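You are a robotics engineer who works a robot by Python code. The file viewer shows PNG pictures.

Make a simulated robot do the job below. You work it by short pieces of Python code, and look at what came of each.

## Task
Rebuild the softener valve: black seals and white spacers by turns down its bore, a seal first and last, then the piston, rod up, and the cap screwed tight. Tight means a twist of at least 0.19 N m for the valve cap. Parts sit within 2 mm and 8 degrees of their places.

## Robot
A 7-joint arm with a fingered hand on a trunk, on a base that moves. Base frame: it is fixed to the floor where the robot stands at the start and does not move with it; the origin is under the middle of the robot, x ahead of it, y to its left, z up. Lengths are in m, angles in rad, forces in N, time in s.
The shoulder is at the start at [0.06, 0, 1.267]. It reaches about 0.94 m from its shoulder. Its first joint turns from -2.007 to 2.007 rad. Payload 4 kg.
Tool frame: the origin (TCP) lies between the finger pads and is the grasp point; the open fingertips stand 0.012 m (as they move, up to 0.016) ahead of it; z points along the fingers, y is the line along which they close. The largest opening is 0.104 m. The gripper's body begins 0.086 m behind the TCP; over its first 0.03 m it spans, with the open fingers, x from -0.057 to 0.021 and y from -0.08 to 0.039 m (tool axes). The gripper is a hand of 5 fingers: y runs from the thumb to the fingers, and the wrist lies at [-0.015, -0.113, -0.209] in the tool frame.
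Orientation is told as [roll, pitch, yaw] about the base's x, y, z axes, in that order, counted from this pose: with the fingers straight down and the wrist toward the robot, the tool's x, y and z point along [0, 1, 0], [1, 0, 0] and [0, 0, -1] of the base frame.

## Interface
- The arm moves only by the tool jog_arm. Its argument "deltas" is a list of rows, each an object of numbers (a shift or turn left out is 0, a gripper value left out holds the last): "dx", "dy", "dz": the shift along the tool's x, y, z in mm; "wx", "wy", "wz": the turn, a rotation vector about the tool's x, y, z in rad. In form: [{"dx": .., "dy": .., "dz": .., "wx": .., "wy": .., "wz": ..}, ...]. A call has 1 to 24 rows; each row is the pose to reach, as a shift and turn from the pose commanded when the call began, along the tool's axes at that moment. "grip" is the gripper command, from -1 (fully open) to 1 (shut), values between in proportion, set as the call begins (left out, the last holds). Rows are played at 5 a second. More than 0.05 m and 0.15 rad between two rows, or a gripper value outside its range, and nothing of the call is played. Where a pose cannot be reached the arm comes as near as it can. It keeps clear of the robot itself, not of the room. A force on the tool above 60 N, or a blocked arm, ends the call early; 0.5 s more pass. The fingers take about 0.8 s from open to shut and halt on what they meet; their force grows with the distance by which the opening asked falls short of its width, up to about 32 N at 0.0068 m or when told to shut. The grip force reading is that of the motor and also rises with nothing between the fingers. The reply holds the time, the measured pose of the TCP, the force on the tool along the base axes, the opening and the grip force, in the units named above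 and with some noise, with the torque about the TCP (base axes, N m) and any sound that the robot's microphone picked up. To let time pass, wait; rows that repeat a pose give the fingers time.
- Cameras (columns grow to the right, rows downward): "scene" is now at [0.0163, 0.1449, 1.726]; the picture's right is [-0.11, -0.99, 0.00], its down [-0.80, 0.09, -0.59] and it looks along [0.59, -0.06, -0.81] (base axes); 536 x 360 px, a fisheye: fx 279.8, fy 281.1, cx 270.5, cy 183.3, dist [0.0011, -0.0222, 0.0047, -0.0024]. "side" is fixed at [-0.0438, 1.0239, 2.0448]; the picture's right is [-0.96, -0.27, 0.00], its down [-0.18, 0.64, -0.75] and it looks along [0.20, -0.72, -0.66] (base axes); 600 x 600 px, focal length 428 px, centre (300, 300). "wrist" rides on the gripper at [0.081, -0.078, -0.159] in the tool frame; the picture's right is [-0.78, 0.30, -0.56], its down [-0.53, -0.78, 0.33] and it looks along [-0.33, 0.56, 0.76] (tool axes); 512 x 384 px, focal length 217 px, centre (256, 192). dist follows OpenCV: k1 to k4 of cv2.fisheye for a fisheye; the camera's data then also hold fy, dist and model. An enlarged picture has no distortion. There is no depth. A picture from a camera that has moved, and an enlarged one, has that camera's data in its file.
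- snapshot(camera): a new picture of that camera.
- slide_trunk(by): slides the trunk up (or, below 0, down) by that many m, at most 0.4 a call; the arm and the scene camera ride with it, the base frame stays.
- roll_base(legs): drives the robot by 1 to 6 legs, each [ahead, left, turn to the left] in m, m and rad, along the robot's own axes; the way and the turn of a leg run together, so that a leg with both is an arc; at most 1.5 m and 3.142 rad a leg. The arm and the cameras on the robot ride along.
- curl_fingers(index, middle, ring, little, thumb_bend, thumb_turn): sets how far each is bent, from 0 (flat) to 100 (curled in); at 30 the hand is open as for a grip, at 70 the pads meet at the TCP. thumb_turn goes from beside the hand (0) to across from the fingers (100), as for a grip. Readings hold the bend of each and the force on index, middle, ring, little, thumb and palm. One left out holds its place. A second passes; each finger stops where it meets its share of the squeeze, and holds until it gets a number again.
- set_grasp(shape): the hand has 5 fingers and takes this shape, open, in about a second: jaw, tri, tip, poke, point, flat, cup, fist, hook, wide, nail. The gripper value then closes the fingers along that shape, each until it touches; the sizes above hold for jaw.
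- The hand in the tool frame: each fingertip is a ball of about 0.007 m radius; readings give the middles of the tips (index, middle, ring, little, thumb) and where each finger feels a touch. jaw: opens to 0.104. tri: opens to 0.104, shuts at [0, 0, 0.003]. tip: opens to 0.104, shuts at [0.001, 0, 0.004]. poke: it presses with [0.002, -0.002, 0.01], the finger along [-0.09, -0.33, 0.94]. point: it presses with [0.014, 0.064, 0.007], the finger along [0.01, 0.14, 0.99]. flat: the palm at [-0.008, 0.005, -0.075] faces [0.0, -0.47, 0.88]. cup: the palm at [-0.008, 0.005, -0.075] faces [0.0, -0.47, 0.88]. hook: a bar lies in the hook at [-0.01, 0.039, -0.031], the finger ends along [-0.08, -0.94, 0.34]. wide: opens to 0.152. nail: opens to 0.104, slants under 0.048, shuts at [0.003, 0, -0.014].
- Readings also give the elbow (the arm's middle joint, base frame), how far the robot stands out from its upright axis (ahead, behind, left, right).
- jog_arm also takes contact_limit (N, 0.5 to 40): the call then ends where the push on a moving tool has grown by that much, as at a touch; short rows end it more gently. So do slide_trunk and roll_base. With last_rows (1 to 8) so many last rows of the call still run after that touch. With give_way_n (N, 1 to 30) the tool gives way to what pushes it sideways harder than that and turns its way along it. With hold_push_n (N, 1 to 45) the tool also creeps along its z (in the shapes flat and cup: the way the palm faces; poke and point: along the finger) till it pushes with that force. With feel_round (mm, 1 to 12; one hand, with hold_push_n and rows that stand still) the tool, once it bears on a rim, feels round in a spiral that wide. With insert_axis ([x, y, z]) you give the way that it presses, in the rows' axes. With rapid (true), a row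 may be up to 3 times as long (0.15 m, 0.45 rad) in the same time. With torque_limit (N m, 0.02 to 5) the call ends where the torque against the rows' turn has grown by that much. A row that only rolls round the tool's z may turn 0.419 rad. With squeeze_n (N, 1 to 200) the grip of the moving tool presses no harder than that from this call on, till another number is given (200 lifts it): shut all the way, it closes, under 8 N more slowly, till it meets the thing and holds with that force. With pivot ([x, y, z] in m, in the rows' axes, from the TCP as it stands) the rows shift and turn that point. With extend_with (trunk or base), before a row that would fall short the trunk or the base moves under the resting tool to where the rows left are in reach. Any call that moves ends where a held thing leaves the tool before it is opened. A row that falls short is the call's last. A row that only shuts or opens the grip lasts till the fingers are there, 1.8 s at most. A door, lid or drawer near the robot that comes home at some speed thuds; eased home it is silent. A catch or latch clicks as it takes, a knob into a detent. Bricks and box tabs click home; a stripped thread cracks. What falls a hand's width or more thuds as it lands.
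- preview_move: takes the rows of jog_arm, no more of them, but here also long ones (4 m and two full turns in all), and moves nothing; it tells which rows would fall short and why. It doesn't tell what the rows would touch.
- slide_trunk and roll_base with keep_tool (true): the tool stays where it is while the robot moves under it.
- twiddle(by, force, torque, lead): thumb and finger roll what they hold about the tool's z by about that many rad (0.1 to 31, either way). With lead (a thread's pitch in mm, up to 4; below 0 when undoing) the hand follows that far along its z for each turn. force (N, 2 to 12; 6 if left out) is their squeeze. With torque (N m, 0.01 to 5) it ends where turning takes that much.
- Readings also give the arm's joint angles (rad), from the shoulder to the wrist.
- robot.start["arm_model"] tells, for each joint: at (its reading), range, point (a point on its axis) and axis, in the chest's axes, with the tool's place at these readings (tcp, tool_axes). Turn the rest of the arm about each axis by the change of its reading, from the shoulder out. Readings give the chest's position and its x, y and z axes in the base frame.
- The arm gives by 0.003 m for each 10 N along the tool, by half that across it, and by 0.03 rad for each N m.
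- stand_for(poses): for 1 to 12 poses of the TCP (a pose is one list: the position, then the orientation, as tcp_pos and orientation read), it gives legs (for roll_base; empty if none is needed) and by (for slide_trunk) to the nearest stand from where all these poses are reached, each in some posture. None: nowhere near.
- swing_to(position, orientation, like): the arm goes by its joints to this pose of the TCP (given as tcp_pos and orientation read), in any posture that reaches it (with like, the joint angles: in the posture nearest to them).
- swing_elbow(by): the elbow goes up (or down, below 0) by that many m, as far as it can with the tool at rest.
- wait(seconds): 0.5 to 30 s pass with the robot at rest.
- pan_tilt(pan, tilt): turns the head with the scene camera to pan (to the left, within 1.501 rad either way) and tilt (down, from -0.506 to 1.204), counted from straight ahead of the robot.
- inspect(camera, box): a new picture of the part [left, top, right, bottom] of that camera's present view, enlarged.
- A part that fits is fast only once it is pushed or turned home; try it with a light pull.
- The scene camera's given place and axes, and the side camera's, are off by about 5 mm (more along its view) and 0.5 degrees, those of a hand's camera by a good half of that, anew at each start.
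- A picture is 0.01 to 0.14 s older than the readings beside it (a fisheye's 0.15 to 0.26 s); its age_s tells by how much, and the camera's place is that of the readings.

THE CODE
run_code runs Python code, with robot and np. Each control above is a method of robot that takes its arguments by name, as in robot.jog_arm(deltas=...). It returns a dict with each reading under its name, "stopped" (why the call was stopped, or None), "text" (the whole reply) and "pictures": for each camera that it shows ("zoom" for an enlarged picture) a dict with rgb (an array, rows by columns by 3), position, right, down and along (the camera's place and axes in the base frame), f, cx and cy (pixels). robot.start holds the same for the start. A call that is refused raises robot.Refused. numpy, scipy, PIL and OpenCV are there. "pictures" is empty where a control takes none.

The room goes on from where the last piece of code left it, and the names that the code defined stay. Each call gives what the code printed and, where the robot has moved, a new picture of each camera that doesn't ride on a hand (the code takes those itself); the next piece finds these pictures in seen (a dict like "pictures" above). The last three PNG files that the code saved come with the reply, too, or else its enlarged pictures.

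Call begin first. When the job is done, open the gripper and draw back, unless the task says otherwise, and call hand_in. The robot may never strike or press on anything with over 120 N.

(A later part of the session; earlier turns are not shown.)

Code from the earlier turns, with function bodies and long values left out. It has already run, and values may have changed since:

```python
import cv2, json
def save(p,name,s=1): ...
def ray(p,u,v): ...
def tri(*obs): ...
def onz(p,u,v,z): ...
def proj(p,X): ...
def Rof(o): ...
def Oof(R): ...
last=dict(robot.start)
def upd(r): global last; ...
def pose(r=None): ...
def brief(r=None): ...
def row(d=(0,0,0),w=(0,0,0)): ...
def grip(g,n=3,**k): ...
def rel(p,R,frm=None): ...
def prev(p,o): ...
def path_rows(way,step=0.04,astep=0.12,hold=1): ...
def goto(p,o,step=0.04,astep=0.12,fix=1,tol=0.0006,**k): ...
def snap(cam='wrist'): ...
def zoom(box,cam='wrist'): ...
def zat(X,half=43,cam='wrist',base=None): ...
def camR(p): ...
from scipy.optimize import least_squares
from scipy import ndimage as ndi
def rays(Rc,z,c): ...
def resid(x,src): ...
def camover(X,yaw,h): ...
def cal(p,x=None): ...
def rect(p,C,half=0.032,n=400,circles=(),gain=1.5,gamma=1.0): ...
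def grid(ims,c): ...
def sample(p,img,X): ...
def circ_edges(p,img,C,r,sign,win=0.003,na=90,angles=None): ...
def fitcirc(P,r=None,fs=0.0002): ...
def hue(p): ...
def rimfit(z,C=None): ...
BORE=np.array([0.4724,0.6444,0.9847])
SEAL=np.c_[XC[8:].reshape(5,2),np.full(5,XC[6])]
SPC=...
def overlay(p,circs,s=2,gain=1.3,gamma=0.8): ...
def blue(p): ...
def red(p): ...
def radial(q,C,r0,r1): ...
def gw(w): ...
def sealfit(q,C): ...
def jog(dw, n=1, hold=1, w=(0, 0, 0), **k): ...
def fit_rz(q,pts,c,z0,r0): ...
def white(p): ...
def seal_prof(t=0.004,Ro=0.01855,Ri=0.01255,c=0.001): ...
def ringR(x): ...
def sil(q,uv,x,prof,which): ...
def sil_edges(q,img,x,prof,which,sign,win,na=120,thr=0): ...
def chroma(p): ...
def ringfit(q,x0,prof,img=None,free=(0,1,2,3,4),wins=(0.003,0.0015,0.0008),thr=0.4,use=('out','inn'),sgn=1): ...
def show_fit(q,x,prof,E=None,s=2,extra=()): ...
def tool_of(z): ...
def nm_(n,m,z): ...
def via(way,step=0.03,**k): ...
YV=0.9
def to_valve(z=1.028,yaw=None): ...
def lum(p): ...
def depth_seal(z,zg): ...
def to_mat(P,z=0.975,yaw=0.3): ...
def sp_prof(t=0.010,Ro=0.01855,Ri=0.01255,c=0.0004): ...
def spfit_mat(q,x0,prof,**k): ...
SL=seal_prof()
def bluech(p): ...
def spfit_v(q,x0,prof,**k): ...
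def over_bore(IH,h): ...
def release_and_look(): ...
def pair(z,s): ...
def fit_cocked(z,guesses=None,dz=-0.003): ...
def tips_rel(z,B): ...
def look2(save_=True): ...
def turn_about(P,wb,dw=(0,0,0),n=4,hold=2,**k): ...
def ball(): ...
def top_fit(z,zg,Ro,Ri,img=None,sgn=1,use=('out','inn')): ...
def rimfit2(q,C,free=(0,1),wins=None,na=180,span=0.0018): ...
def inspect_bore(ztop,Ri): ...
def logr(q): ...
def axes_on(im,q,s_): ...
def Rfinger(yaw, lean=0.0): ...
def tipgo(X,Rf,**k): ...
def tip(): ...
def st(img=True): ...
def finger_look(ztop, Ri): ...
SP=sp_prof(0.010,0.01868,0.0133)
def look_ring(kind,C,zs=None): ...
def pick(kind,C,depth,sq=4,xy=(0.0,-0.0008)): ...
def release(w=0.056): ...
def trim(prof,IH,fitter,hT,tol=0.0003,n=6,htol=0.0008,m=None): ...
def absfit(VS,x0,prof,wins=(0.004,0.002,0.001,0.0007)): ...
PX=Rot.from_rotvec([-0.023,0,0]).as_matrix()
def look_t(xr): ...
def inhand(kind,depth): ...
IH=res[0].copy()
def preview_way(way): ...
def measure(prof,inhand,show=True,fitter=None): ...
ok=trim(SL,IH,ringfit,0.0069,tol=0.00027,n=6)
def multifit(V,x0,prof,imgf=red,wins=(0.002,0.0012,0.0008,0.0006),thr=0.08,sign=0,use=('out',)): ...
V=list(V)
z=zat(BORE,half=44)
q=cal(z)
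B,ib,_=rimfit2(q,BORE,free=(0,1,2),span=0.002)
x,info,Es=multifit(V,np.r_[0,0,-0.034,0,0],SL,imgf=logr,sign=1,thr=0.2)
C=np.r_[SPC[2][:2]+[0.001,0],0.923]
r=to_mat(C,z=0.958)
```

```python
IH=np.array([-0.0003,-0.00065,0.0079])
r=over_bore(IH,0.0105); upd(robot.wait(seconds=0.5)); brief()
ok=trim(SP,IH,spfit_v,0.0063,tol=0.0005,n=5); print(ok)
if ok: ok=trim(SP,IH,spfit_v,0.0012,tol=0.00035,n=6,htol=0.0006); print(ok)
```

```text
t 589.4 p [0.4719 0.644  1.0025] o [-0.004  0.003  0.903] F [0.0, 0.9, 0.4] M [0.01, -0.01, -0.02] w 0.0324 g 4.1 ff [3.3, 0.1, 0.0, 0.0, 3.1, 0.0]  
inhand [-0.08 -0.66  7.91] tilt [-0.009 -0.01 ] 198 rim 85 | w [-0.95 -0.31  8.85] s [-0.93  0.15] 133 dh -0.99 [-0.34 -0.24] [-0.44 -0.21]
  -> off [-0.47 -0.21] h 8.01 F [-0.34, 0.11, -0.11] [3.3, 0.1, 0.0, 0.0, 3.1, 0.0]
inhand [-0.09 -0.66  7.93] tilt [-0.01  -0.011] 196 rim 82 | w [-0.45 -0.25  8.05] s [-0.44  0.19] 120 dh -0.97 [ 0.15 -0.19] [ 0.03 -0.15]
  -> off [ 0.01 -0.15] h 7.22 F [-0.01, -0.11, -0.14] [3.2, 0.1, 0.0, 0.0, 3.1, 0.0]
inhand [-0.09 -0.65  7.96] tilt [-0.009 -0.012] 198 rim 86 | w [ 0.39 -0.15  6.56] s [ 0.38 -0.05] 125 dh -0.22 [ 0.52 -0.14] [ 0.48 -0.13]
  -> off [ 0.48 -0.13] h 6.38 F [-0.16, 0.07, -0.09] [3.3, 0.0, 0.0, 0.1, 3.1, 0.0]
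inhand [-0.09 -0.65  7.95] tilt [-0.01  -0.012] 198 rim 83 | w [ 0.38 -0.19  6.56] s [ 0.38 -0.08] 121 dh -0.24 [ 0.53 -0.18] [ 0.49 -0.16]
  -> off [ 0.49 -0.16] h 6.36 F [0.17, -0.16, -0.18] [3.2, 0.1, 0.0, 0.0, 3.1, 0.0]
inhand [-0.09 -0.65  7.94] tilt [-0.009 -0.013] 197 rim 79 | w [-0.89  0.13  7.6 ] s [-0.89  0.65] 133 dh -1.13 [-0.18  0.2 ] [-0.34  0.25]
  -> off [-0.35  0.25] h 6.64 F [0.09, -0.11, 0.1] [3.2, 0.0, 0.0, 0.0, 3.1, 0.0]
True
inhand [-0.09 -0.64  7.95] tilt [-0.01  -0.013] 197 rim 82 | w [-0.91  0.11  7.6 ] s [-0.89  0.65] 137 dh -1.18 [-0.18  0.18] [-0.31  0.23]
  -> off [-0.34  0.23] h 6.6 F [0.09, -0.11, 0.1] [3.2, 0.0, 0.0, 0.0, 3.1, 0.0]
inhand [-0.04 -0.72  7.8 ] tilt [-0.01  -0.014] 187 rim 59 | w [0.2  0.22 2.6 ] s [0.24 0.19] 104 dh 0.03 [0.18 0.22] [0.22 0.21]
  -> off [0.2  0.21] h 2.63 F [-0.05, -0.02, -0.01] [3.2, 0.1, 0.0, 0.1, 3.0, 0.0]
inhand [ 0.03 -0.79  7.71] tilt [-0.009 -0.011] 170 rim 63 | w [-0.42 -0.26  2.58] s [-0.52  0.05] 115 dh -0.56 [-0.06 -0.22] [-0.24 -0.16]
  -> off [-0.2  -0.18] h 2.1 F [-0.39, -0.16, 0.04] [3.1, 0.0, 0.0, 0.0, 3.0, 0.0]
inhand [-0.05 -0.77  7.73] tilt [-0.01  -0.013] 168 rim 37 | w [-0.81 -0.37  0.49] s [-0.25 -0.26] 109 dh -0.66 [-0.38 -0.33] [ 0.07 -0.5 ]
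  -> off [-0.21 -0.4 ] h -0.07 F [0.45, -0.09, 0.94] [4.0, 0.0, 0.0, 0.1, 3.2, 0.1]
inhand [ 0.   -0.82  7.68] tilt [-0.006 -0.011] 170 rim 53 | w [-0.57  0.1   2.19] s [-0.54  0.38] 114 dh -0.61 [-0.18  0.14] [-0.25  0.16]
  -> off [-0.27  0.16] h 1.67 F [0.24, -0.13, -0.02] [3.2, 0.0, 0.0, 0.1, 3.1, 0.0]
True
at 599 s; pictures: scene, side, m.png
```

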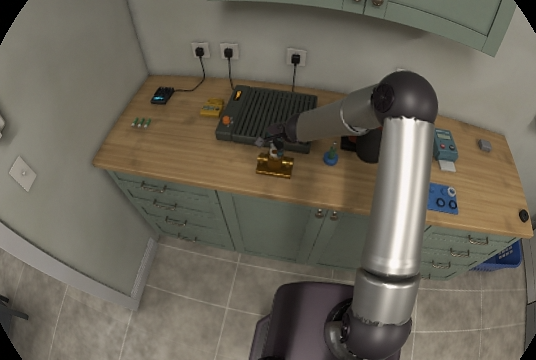

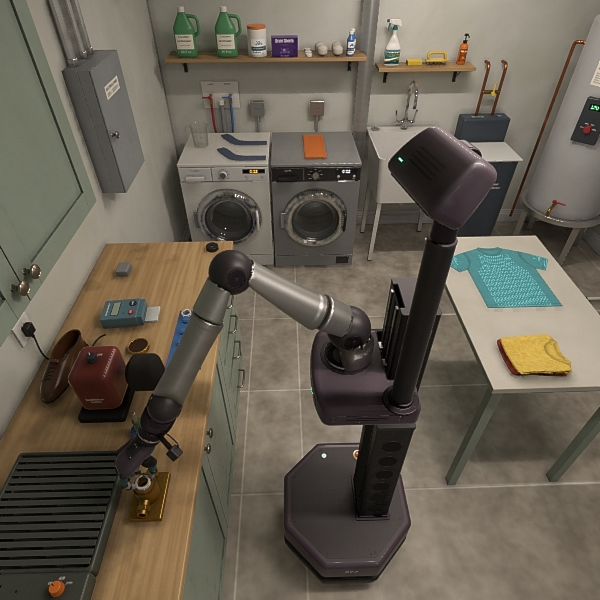

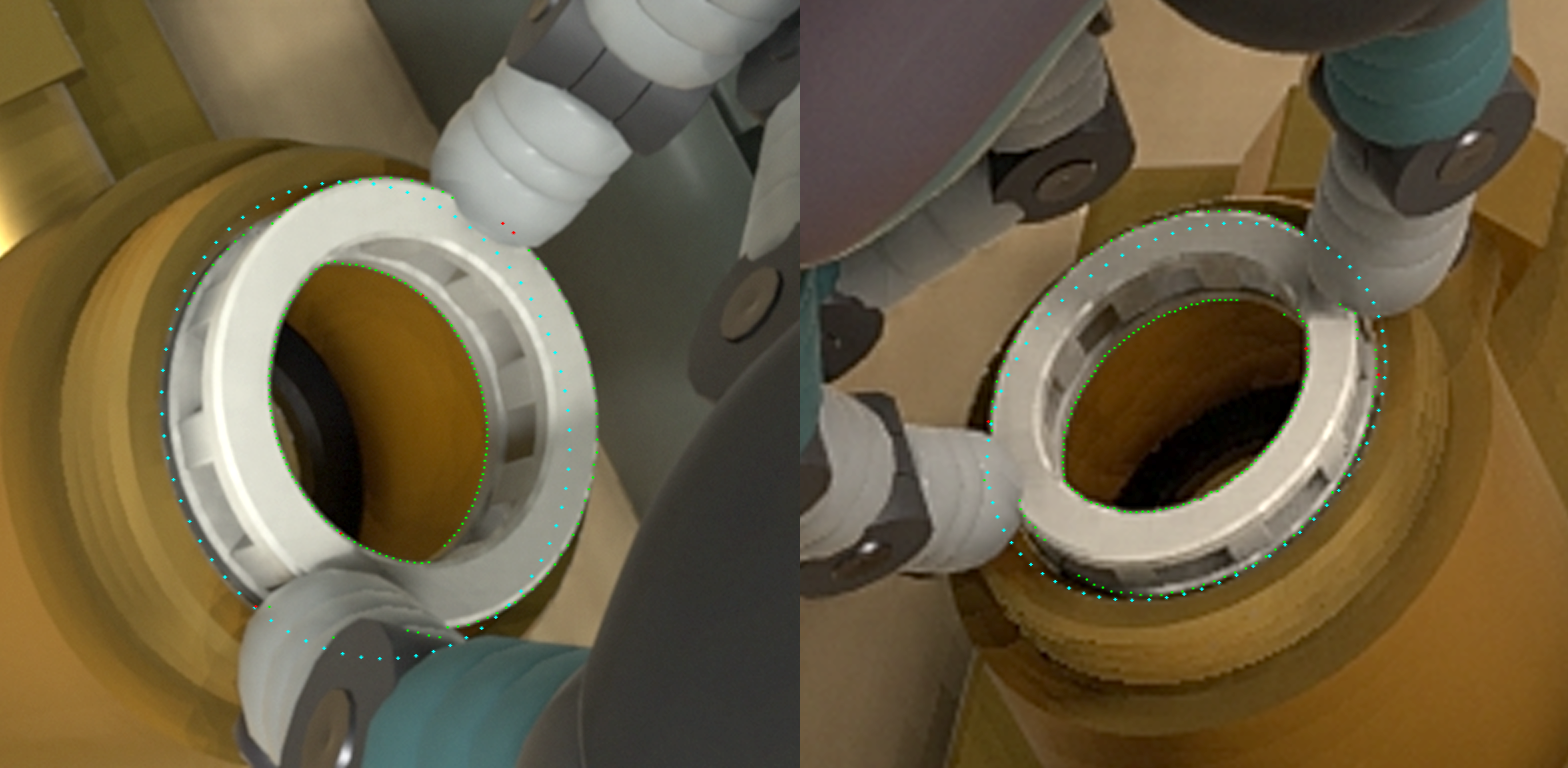

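```python
release(); V=inspect_bore(-0.0225,0.0135)
```

```text
t 601.0 p [0.4728 0.6451 0.9927] o [-0.003  0.004  0.903] F [0.5, -0.2, 0.0] M [0.01, 0.03, 0.03] w 0.0567 g 0.0 ff [0.1, 0.0, 0.0, 0.1, 0.0, 0.1]  
[]
rim [0.472  0.6431 0.9861] 274
at 605 s; pictures: scene, side, z1.png
```

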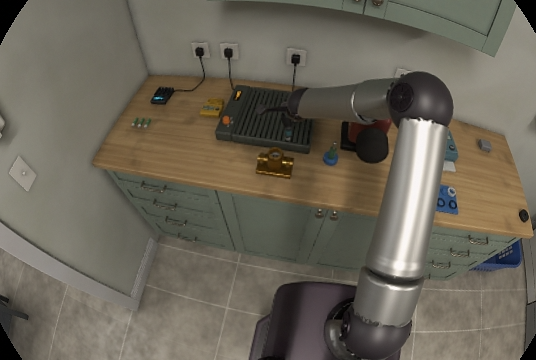

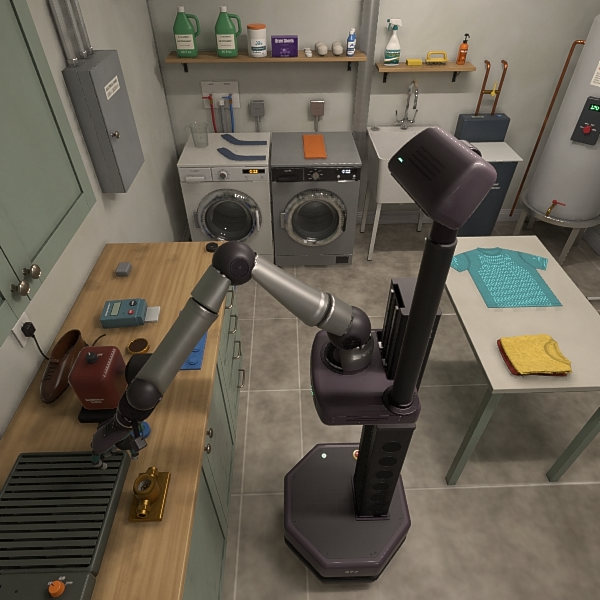

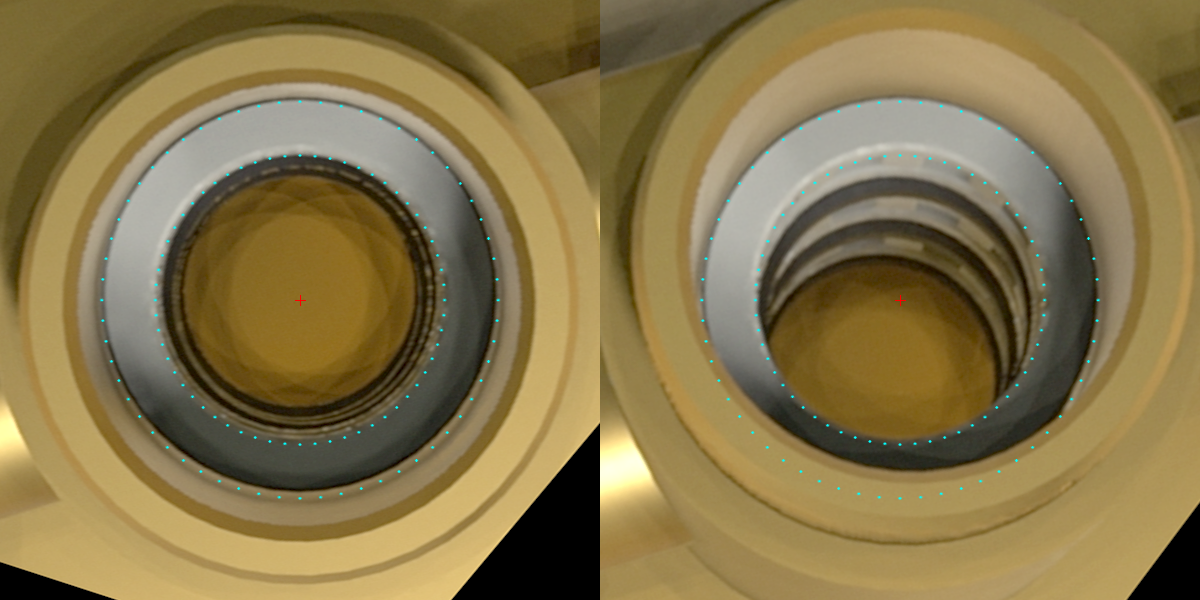

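```python
def pick_seal(C,depth=0.003):
    grip(gw(0.048),n=2)
    r=to_mat(C,z=0.955); goto([C[0],C[1],0.948],Rof([0,0,0.3])@PX,fix=0); upd(robot.wait(seconds=0.5)); brief()
    res=pick('seal',C,depth,sq=3.5,xy=(0.0,-0.0009))
    if res is not None and last['finger forces'][0]>2:
        upd(robot.wait(seconds=3)); res=inhand('seal',0.003); print(last['touch'],last['finger forces'])
    return res
res=pick_seal(np.r_[SEAL[3][:2],0.920])
```

```text
t 613.5 p [0.6185 0.0291 0.9495] o [ 0.003 -0.025  0.305] F [-0.4, -0.3, -0.1] M [0.03, -0.02, 0.02] w 0.0475 g 0.1 ff [0.0, 0.1, 0.1, 0.0, 0.0, 0.0]  
 ring [0.6198 0.028  0.9206] {'n': 120, 'inl': 110, 'med': 0.03} dz pic/arm/size [-28.4 -29.5 -27.9] in tool [-1.06  0.55 28.63]
 ring [0.6195 0.0278 0.9201] {'n': 118, 'inl': 103, 'med': 0.047} dz pic/arm/size [-3.9 -3.6 -3.8] in tool [-0.32 -2.71  3.72]
 ring [0.6188 0.0288 0.9214] {'n': 116, 'inl': 105, 'med': 0.039} dz pic/arm/size [-4.  -4.1 -2.7] in tool [-0.24 -0.65  3.58]
 ring [0.6188 0.0288 0.9214] {'n': 116, 'inl': 103, 'med': 0.038} dz pic/arm/size [-4.1 -4.1 -2.8] in tool [-0.22 -0.68  3.65]
 ring [0.6189 0.0288 0.9214] {'n': 118, 'inl': 104, 'med': 0.038} dz pic/arm/size [-4.1 -4.1 -2.7] in tool [-0.23 -0.65  3.65]
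 ring [0.619  0.0281 0.9208] {'n': 117, 'inl': 105, 'med': 0.04} dz pic/arm/size [-2.7 -2.5 -1.9] in tool [ 0.11 -1.18  2.35]
 ring [0.619  0.0281 0.9208] {'n': 118, 'inl': 105, 'med': 0.039} dz pic/arm/size [-2.7 -2.6 -1.9] in tool [ 0.13 -1.2   2.39]
 ring [0.619  0.0281 0.9208] {'n': 118, 'inl': 107, 'med': 0.039} dz pic/arm/size [-2.7 -2.6 -1.9] in tool [ 0.12 -1.19  2.39]
t 621.1 p [0.6207 0.0272 0.9226] o [ 0.003 -0.025  0.305] F [-0.4, -0.2, -0.5] M [-0.02, -0.02, -0.01] w 0.0475 g 0.0 ff [0.1, 0.1, 0.1, 0.0, 0.0, 0.0]  
t 623.5 p [0.6207 0.0272 0.9226] o [ 0.003 -0.025  0.305] F [0.6, -0.3, -0.5] M [-0.04, -0.01, 0.01] w 0.0313 g 2.9 ff [3.8, 0.0, 0.0, 0.0, 3.8, 0.0]  
[0.0002, 0.0211, 0.0041] [0.0001, -0.0259, 0.0034] [[0.0002, 0.0161, 0.0041], None, None, None, [0.0006, -0.02, 0.003]]
t 624.8 p [0.6209 0.028  0.9346] o [ 0.001 -0.025  0.305] F [0.2, 0.0, -0.5] M [-0.05, -0.02, 0.0] w 0.0313 g 3.0 ff [3.8, 0.0, 0.0, 0.0, 3.9, 0.0]  
in hand [-0.07 -2.35  2.  ] normal in tool [ 0.007  0.01  -1.   ] {'n': 217, 'inl': 196, 'med': 0.045}
in hand [ 0.08 -2.14  2.01] normal in tool [ 0.005  0.015 -1.   ] {'n': 217, 'inl': 199, 'med': 0.041}
[[-0.0001, 0.0169, 0.0044], None, None, None, [-0.0004, -0.0195, 0.0031]] [3.9, 0.0, 0.0, 0.1, 4.0, 0.0]
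at 628 s; pictures: scene, side, z1.png
```

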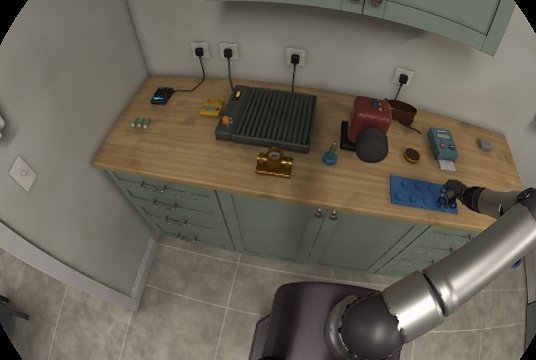

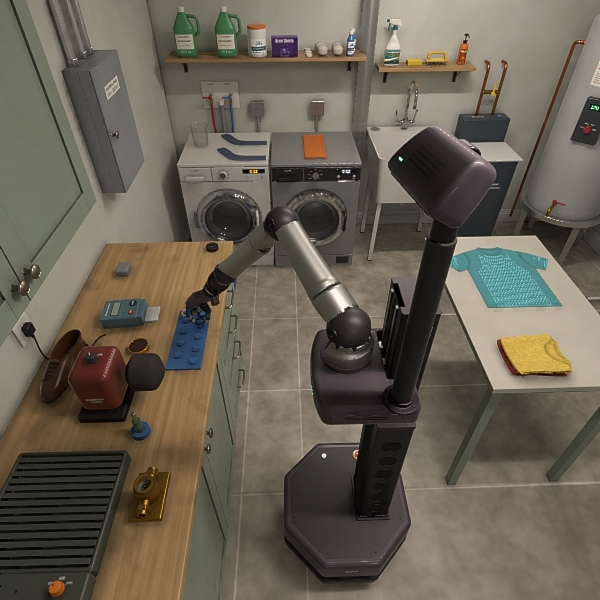

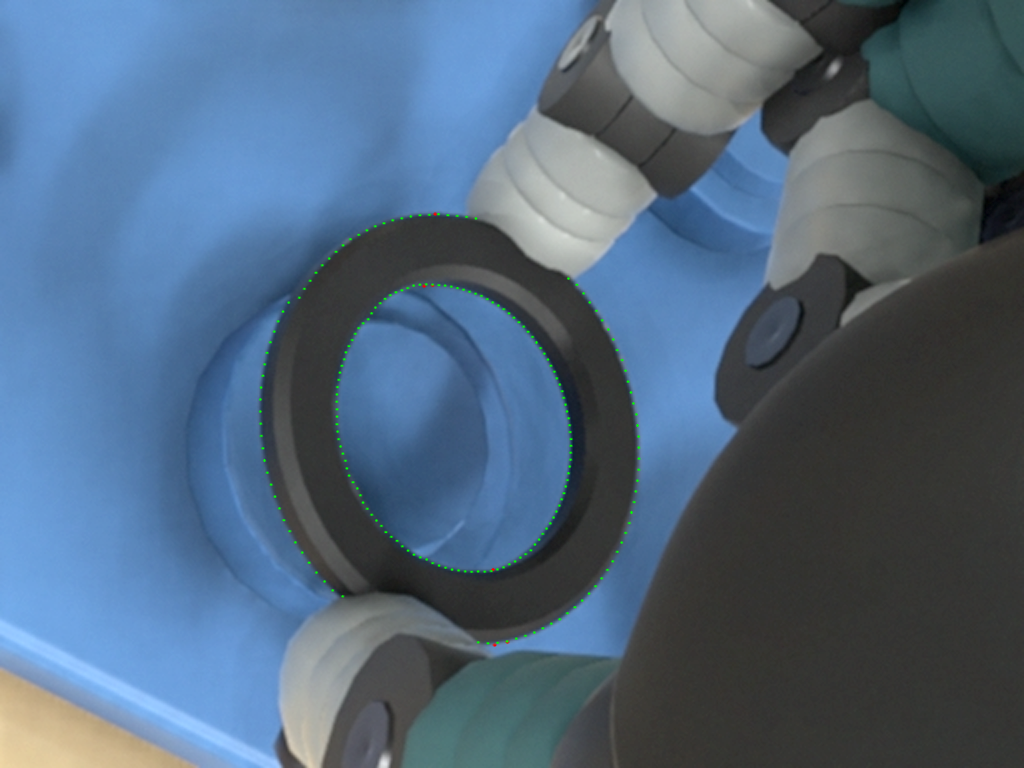

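```python
def over_bore(IH,h,P=np.eye(3)):
    RV=Rof([0,0,YV])@P; off=RV@IH
    p,R=pose()
    r=via([([p[0],p[1],1.0],R)],step=0.02)
    if r['stopped']: return r
    T=BORE-off+[0,0,h]
    r=via([(nm_(0.53,0.05,1.04),Rof([0,0,0.3])@P),(nm_(0.53,0.33,1.04),Rof([0,0,0.66])@P),([T[0],T[1],1.04],RV)])
    if r['stopped']: return r
    r=goto([T[0],T[1],T[2]+0.012],RV,step=0.015,fix=0)
    return goto(T,RV,step=0.004,fix=0,contact_limit=3)
def sealimg(q):
    a=ndi.gaussian_filter(q['rgb'].astype(float),(0.7,0.7,0)); return (a.max(-1)-a.min(-1))+0.5*np.clip(a.mean(-1)-70,0,60)
def sealfit_v(q,x0,prof,**k): return ringfit(q,x0,prof,img=sealimg(q),**k)
IH=res[0].copy(); IH[2]+=0.0004
r=over_bore(IH,0.012,PX); upd(robot.wait(seconds=0.5)); brief()
ok=trim(SL,IH,sealfit_v,0.0074,tol=0.00027,n=9); print(ok)
```

```text
t 639.0 p [0.4748 0.6445 0.9983] o [-0.004 -0.017  0.895] F [-0.4, 0.4, 0.9] M [0.03, -0.03, -0.02] w 0.0313 g 3.6 ff [3.5, 0.1, 0.0, 0.1, 3.5, 0.1]  
inhand [ 0.1  -2.56  1.25] tilt [-0.015  0.008] 176 rim 79 | w [ 0.26 -1.52 10.26] s [ 0.27 -1.49] 99 dh -0.09 [ 0.31 -1.52] [ 0.32 -1.52]
  -> off [ 0.31 -1.52] h 10.18 F [0.08, -0.05, 0.12] [3.5, 0.1, 0.0, 0.1, 3.5, 0.1]
inhand [ 0.12 -2.59  1.25] tilt [-0.015  0.004] 157 rim 71 | w [-0.65 -0.89  9.89] s [-0.56 -0.13] 132 dh -1.62 [ 0.41 -0.78] [ 0.23 -0.72]
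  -> off [ 0.18 -0.71] h 8.52 F [0.12, 0.01, -0.32] [3.5, 0.0, 0.0, 0.1, 3.5, 0.1]
inhand [ 0.16 -2.62  1.15] tilt [-0.015  0.008] 163 rim 85 | w [ 0.03 -0.46  6.85] s [ 0.13 -1.02] 114 dh 1.05 [-0.66 -0.53] [-0.38 -0.64]
  -> off [-0.43 -0.61] h 7.75 F [-0.03, -0.17, -0.21] [3.5, 0.0, 0.0, 0.0, 3.5, 0.0]
inhand [ 0.14 -2.69  1.21] tilt [-0.016  0.006] 155 rim 70 | w [0.13 0.11 6.92] s [0.14 0.07] 115 dh 0.08 [0.08 0.11] [0.1 0.1]
  -> off [0.09 0.1 ] h 6.99 F [0.03, -0.41, 0.39] [3.6, 0.1, 0.0, 0.1, 3.6, 0.1]
True
at 643 s; pictures: scene, side, m.png
```

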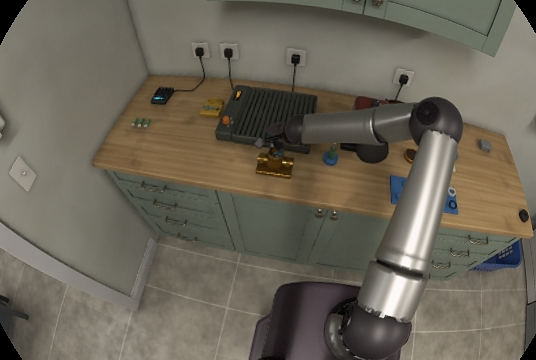

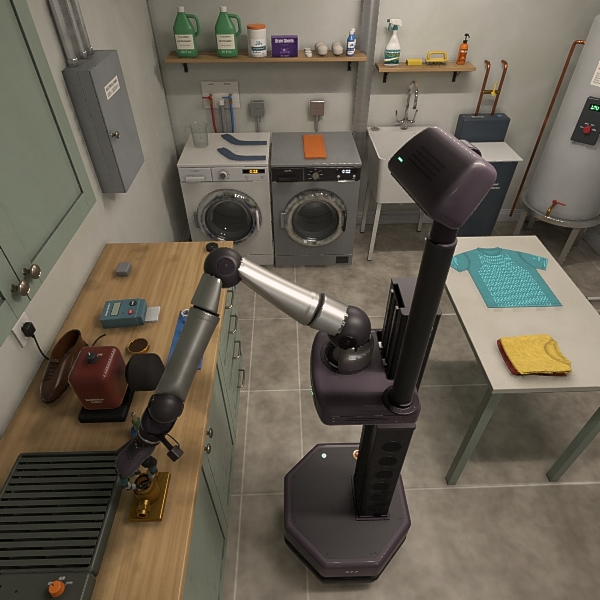

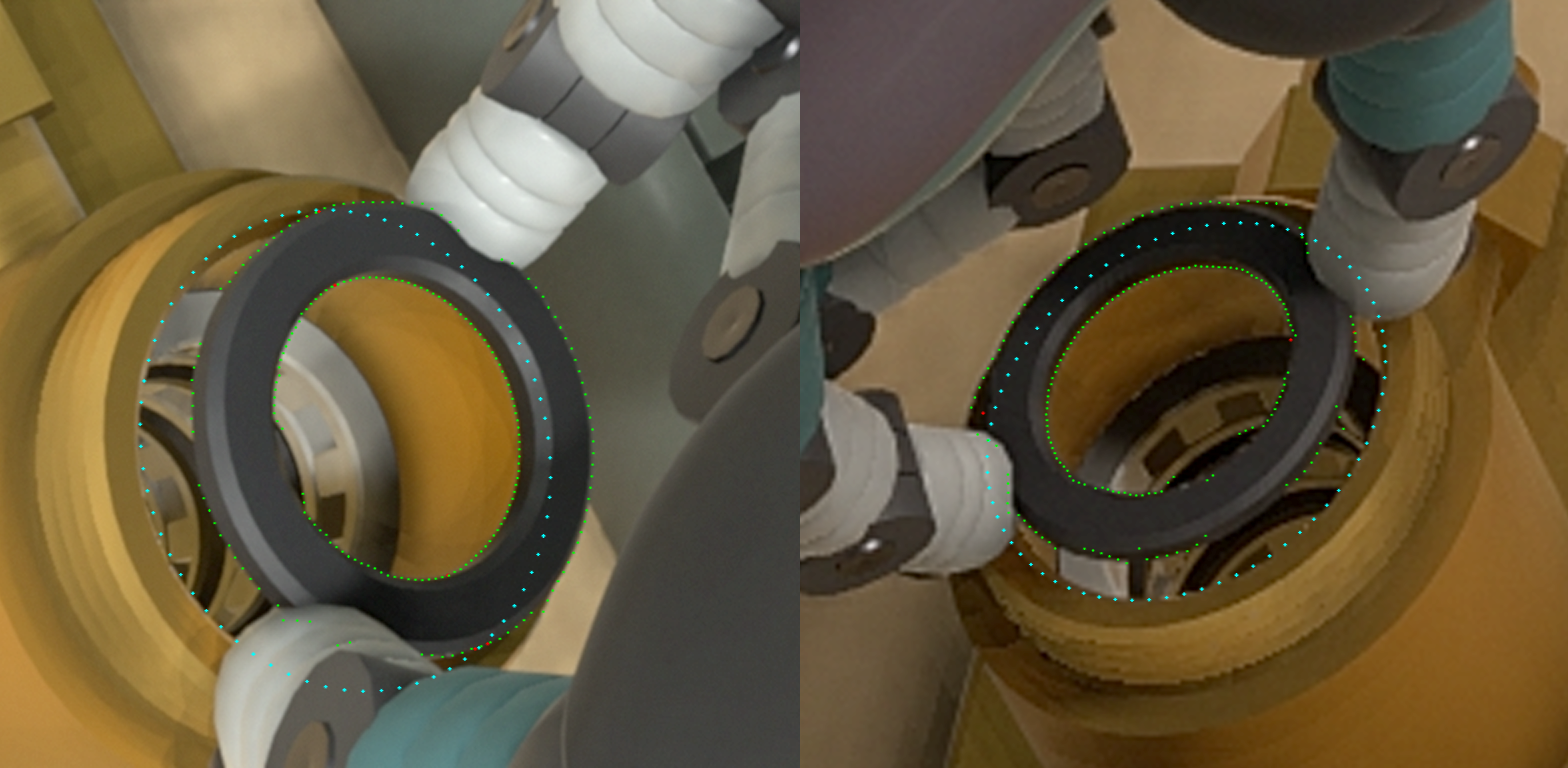

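```python
release(); V=inspect_bore(-0.0185,0.01255)
x,info,Es=multifit(V,np.r_[0,0,-0.020,0,0],SL,imgf=logr,sign=1,thr=0.2); print((x[:3]*1000).round(1),x[3:],info)
```

```text
t 644.5 p [0.4736 0.6465 0.9958] o [-0.004 -0.017  0.895] F [0.0, -0.7, -0.2] M [0.03, 0.0, -0.01] w 0.056 g 0.0 ff [0.0, 0.0, 0.0, 0.0, 0.0, 0.0]  
[]
rim [0.4726 0.6438 0.9868] 300
[  0.2  -0.2 -20.6] [-0.0387 -0.1485] {'n': 188, 'inl': 183}
at 649 s; pictures: scene, side, z1.png
```

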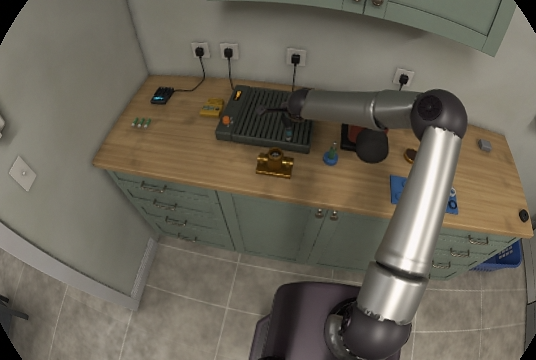

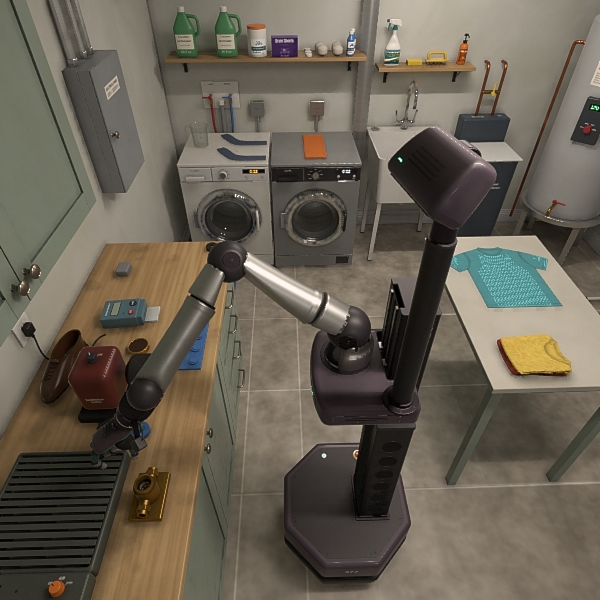

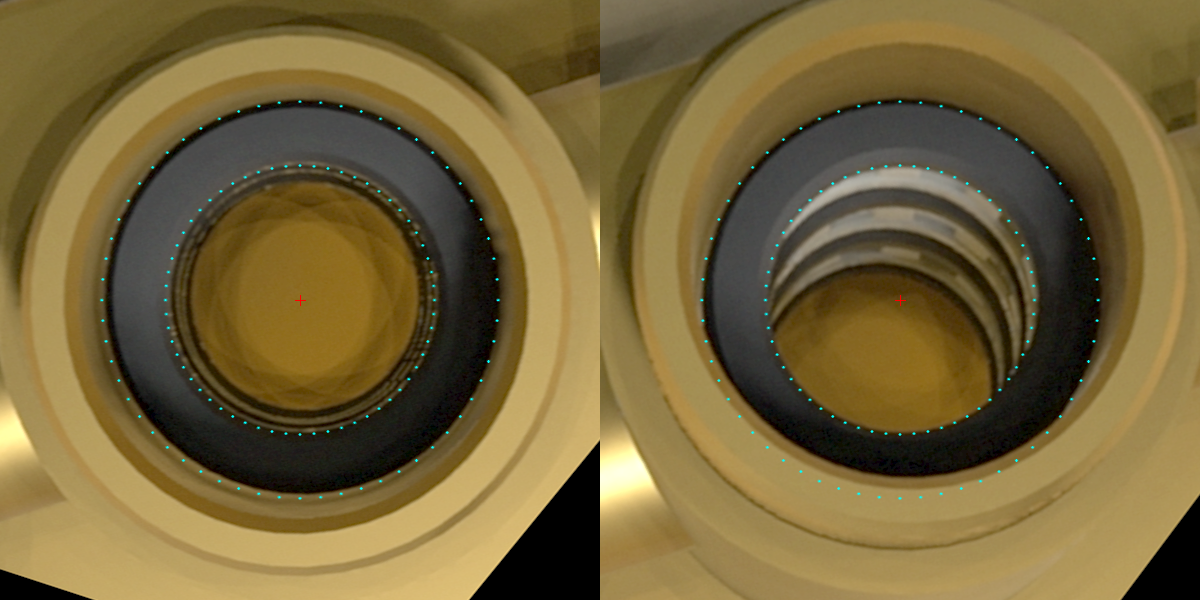

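```python
grip(gw(0.05),n=2)
C0=np.array([0.694,-0.013,0.917])
r=to_mat(C0,z=0.965); upd(robot.wait(seconds=0.5)); brief(); print(last['joint angles'])
VS=[zat(C0,half=42)]
for p_,yaw in [([0.68,-0.04,0.965],-0.4),([0.70,0.0,0.965],0.8)]:
    goto(p_,[0,0,yaw],fix=0); upd(robot.wait(seconds=0.5)); VS.append(zat(C0,half=42))
s=zat(C0,half=50,cam='side')
save(grid([overlay(z,[],s=1.25,gain=1.0) for z in VS]+[cv2.resize(overlay(s,[],s=2)[360:840,280:920],(640,480))],2),'m.png')
for z in VS:
    res=[]
    for tx,ty in [(0,0),(0.2,0.1),(-0.2,-0.1)]:
        for zc in (0.915,0.92):
            x,info,E=spfit_mat(cal(z),np.r_[C0[:2],zc,tx,ty],SP,wins=(0.005,0.003,0.0015,0.0008)); res.append((info['inl'],x))
    res.sort(key=lambda t:-t[0]); print(res[0])
```

```text
t 656.7 p [ 0.6974 -0.0109  0.9646] o [ 0.003 -0.001  0.304] F [-0.1, 0.4, -0.4] M [0.01, -0.01, 0.0] w 0.0504 g 0.0 ff [0.0, 0.0, 0.1, 0.1, 0.0, 0.0]  
[0.803, 1.243, 0.03, 0.916, -2.388, -0.649, 1.796]
(174, array([ 0.6985, -0.0147,  0.9152, -0.0012, -0.0131]))
(172, array([ 0.6966, -0.0143,  0.9151, -0.0059, -0.0099]))
(139, array([ 0.6976, -0.0153,  0.9139,  0.0069, -0.0159]))
at 662 s; pictures: scene, side, m.png
```

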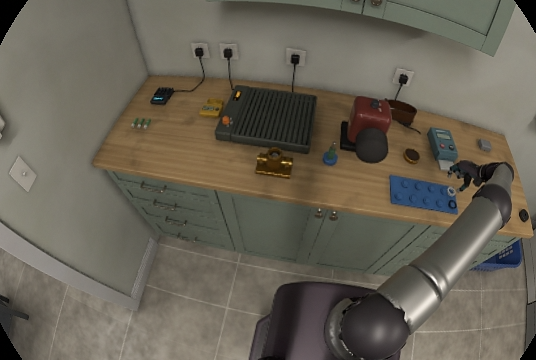

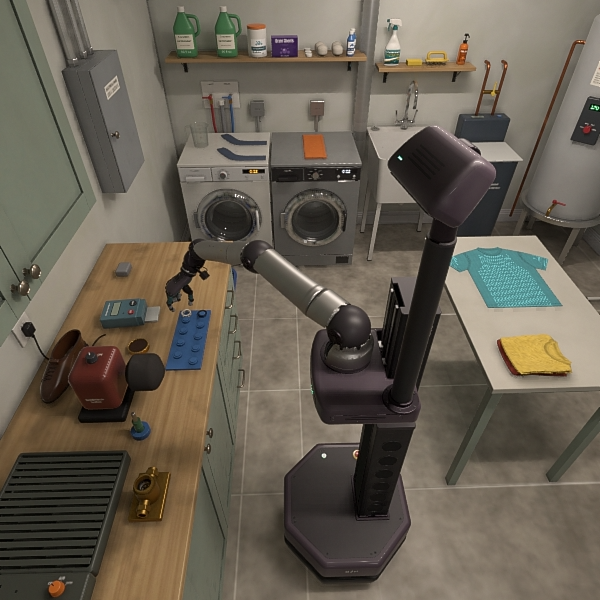

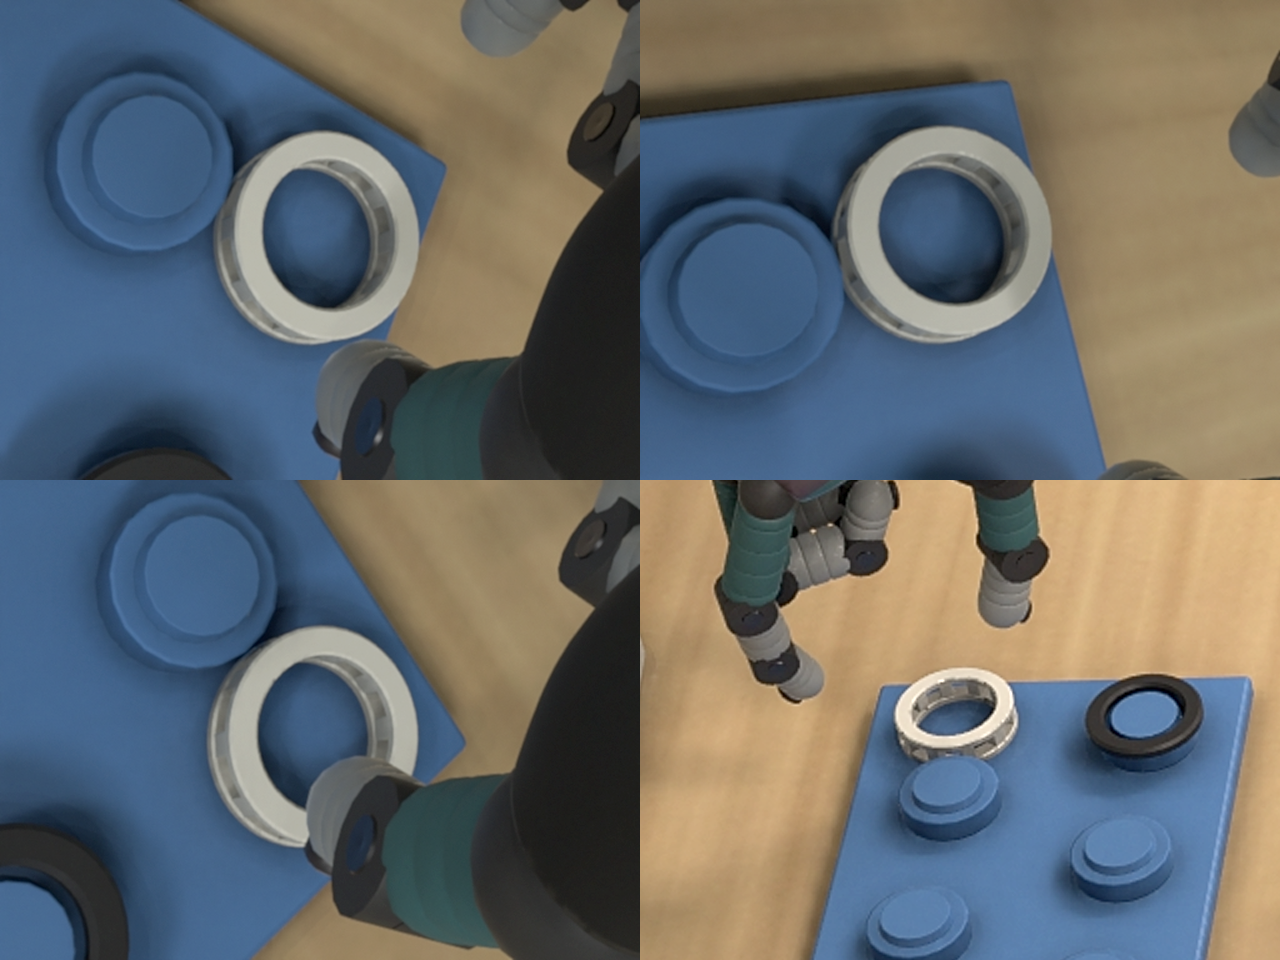

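```python
C=np.array([0.6975,-0.0147,0.915])
grip(gw(0.046),n=3)
print(prev([C[0],C[1],0.9228],[0,0,0.6])[:60])
goto([C[0],C[1],0.948],[0,0,0.6],fix=0); upd(robot.wait(seconds=0.5)); brief(); print(last['joint angles'])
res=pick('spacer',C,0.0078,sq=3.5,xy=(0.0002,-0.001))
if res is not None:
    upd(robot.wait(seconds=3)); res=inhand('spacer',0.008); print(last['touch'],last['finger forces'])
```

```text
every row is in reach
fingertips at the last pose, as now be
t 664.7 p [ 0.6966 -0.0154  0.9479] o [-0.005  0.004  0.602] F [-0.3, -0.3, -0.4] M [-0.02, -0.01, 0.0] w 0.0465 g 0.1 ff [0.0, 0.0, 0.1, 0.1, 0.1, 0.0]  
[0.81, 1.381, -0.016, 0.675, -2.381, -0.922, 1.6]
 ring [ 0.6984 -0.0151  0.9156] {'n': 223, 'inl': 182, 'med': 0.071} dz pic/arm/size [-33.3 -32.9 -32.7] in tool [-0.68  1.64 32.97]
 ring [ 0.6978 -0.0155  0.9156] {'n': 233, 'inl': 212, 'med': 0.053} dz pic/arm/size [-9.7 -8.2 -9.1] in tool [ 0.98 -0.41  8.98]
 ring [ 0.6992 -0.0147  0.9141] {'n': 233, 'inl': 209, 'med': 0.055} dz pic/arm/size [-7.9 -9.  -8.8] in tool [ 0.38 -1.46  8.59]
 ring [ 0.6983 -0.0161  0.9138] {'n': 234, 'inl': 221, 'med': 0.05} dz pic/arm/size [-6.5 -8.7 -7.7] in tool [ 0.5  -1.16  7.64]
t 669.0 p [ 0.6996 -0.0153  0.9237] o [-0.005  0.004  0.602] F [0.1, -0.3, 0.5] M [0.01, 0.02, -0.02] w 0.0465 g 0.1 ff [0.1, 0.0, 0.0, 0.0, 0.0, 0.0]  
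t 671.4 p [ 0.6997 -0.0153  0.9239] o [-0.005  0.004  0.602] F [-0.9, 0.5, 0.9] M [-0.03, 0.0, -0.02] w 0.0336 g 3.0 ff [2.9, 0.0, 0.0, 0.0, 2.7, 0.1]  
[0.0001, 0.0233, 0.0038] [0.0001, -0.0244, 0.0031] [[0.0014, 0.0182, 0.0042], None, None, None, [0.0005, -0.0175, 0.0032]]
t 672.7 p [ 0.6994 -0.0147  0.936 ] o [-0.005  0.004  0.602] F [-0.2, -0.5, -0.6] M [0.03, 0.0, -0.01] w 0.0336 g 3.4 ff [3.0, 0.0, 0.1, 0.0, 2.9, 0.0]  
in hand [ 1.1  -0.11  8.39] normal in tool [-0.002  0.003 -1.   ] {'n': 226, 'inl': 207, 'med': 0.039}
in hand [ 1.06 -0.1   8.45] normal in tool [-0.001  0.004 -1.   ] {'n': 226, 'inl': 210, 'med': 0.039}
[[0.0012, 0.0193, 0.0047], None, None, None, [0.0006, -0.0179, 0.0041]] [3.1, 0.0, 0.0, 0.0, 2.9, 0.0]
at 676 s; pictures: scene, side, z1.png
```

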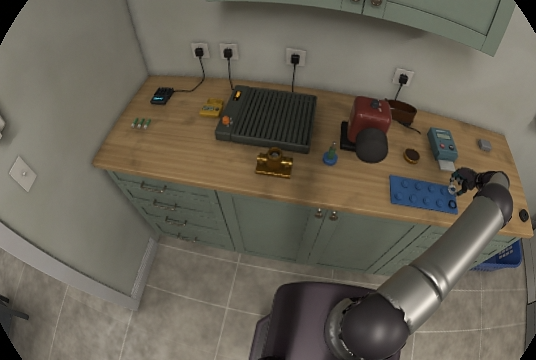

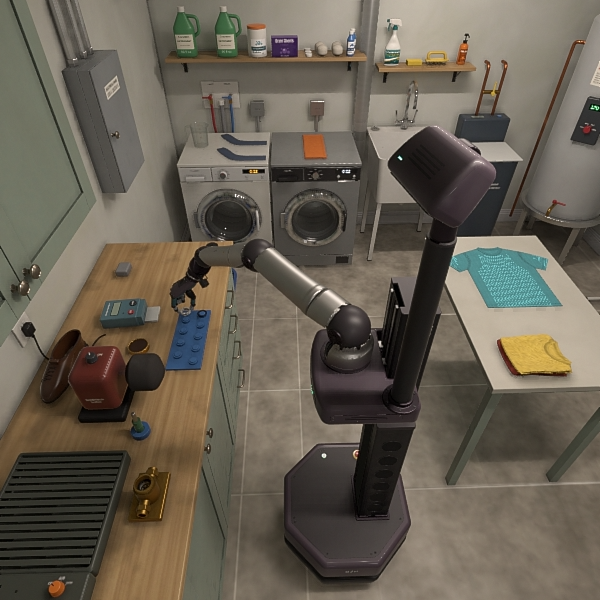

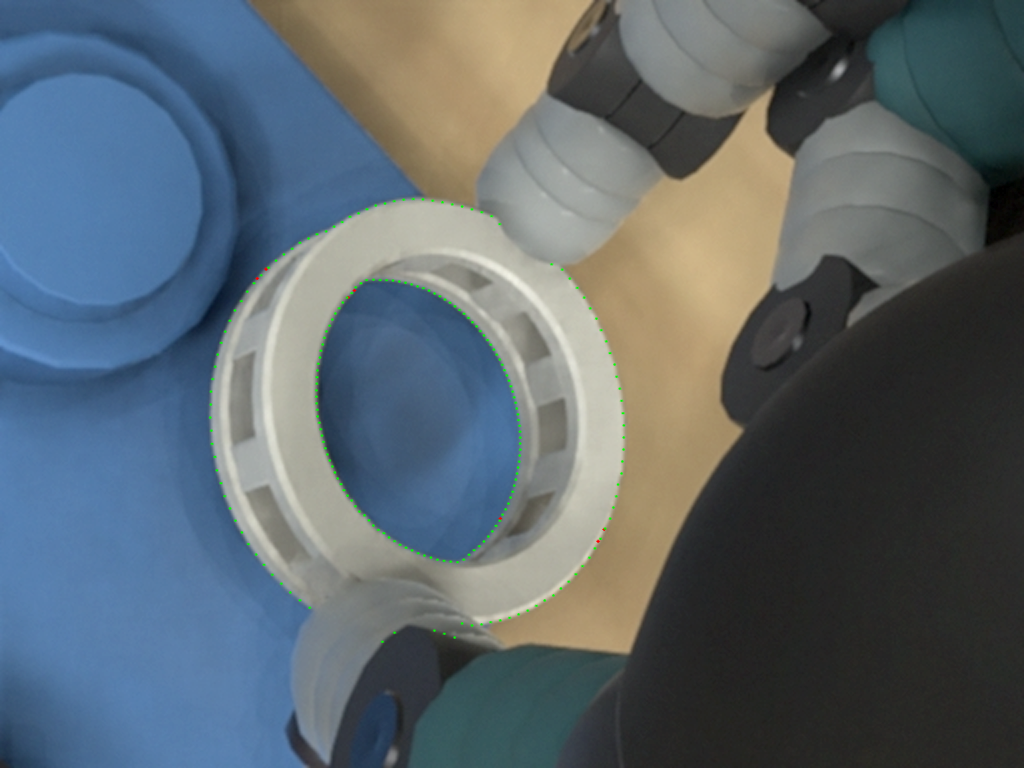

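```python
def over_bore(IH,h,P=np.eye(3)):
    RV=Rof([0,0,YV])@P; off=RV@IH
    p,R=pose()
    r=via([([p[0],p[1],1.0],R)],step=0.015)
    if r['stopped']: return r
    T=BORE-off+[0,0,h]
    r=via([(nm_(0.565,0.03,1.03),Rof([0,0,0.4])@P),(nm_(0.565,0.33,1.03),Rof([0,0,0.66])@P),([T[0],T[1],1.03],RV)])
    if r['stopped']: return r
    r=goto([T[0],T[1],T[2]+0.012],RV,step=0.015,fix=0)
    return goto(T,RV,step=0.004,fix=0,contact_limit=3)
upd(robot.wait(seconds=4)); res=inhand('spacer',0.008)
IH=res[0].copy()
if IH[2]<0.009 and abs(IH[0])<0.0017:
    r=over_bore(IH,0.0105); upd(robot.wait(seconds=0.5)); brief()
    ok=trim(SP,IH,spfit_v,0.0063,tol=0.0005,n=6); print(ok)
    if ok: ok=trim(SP,IH,spfit_v,0.0011,tol=0.00035,n=6,htol=0.0007); print(ok)
```

```text
in hand [ 1.07 -0.1   8.44] normal in tool [-0.002  0.004 -1.   ] {'n': 226, 'inl': 209, 'med': 0.041}
t 691.3 p [0.4759 0.6448 1.0048] o [0.002 0.001 0.903] F [-0.8, 0.3, -0.3] M [-0.02, 0.03, 0.02] w 0.0336 g 3.2 ff [2.7, 0.0, 0.0, 0.0, 2.7, 0.1]  
inhand [ 1.15 -0.01  8.38] tilt [-0.004  0.008] 212 rim 83 | w [ 0.58  1.25 11.1 ] s [0.61 1.54] 146 dh -0.66 [0.97 1.29] [0.93 1.3 ]
  -> off [0.9  1.31] h 10.54 F [-0.06, -0.16, -0.22] [2.7, 0.0, 0.0, 0.0, 2.7, 0.1]
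inhand [ 1.21 -0.07  8.25] tilt [-0.006  0.011] 205 rim 79 | w [-1.37  0.09  9.01] s [-1.37  0.74] 152 dh -1.37 [-0.53  0.2 ] [-0.7   0.24]
  -> off [-0.73  0.25] h 7.84 F [0.09, -0.43, 0.04] [2.6, 0.1, 0.0, 0.2, 2.7, 0.1]
inhand [ 1.2  -0.05  8.27] tilt [-0.005  0.012] 205 rim 76 | w [-0.19  0.14  6.65] s [-0.2   0.08] 149 dh 0.14 [-0.28  0.13] [-0.27  0.13]
  -> off [-0.26  0.13] h 6.77 F [0.13, 0.12, 0.09] [2.7, 0.1, 0.1, 0.0, 2.7, 0.1]
True
inhand [ 1.21 -0.05  8.26] tilt [-0.005  0.012] 204 rim 79 | w [-0.2   0.15  6.65] s [-0.2   0.08] 146 dh 0.15 [-0.29  0.14] [-0.27  0.13]
  -> off [-0.27  0.13] h 6.77 F [0.13, 0.12, 0.09] [2.7, 0.1, 0.1, 0.0, 2.7, 0.1]
inhand [ 1.27 -0.11  8.12] tilt [-0.005  0.013] 190 rim 62 | w [ 0.15 -0.    2.95] s [0.09 0.05] 121 dh -0.05 [0.18 0.  ] [0.11 0.03]
  -> off [0.14 0.02] h 2.91 F [-0.09, 0.01, 0.11] [2.7, 0.0, 0.1, 0.0, 2.7, 0.1]
inhand [ 1.16 -0.34  7.83] tilt [0.012 0.039] 175 rim 61 | w [-0.57  0.21  2.91] s [-0.92  0.75] 124 dh -0.9 [-0.    0.27] [-0.48  0.43]
  -> off [-0.32  0.37] h 2.15 F [0.23, -0.42, 0.43] [2.7, 0.0, 0.0, 0.1, 3.1, 0.0]
inhand [ 1.39 -0.44  7.85] tilt [-0.     0.015] 173 rim 42 | w [-0.21 -0.39  1.67] s [-0.58  0.68] 109 dh -1.96 [ 1.03 -0.24] [ 0.37 -0.02]
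  -> off [ 0.54 -0.09] h 0.0 F [0.17, -0.1, 0.82] [3.2, 0.1, 0.0, 0.0, 2.8, 0.0]
inhand [ 1.32 -0.28  8.1 ] tilt [-0.002  0.011] 172 rim 55 | w [-0.75 -0.31  2.06] s [-0.68 -0.23] 115 dh -0.23 [-0.61 -0.3 ] [-0.57 -0.31]
  -> off [-0.61 -0.3 ] h 1.86 F [0.34, 0.22, -0.14] [2.8, 0.1, 0.1, 0.0, 2.6, 0.1]
inhand [ 1.21 -0.34  8.03] tilt [-0.009  0.003] 174 rim 18 | w [-1.39  0.96  2.39] s [-1.14  0.74] 122 dh 0.26 [-1.56  0.94] [-1.26  0.84]
  -> off [-1.39  0.88] h 2.61 F [0.17, -0.22, 0.03] [3.1, 0.1, 0.0, 0.0, 2.8, 0.1]
False
at 700 s; pictures: scene, side, z1.png, m.png
```

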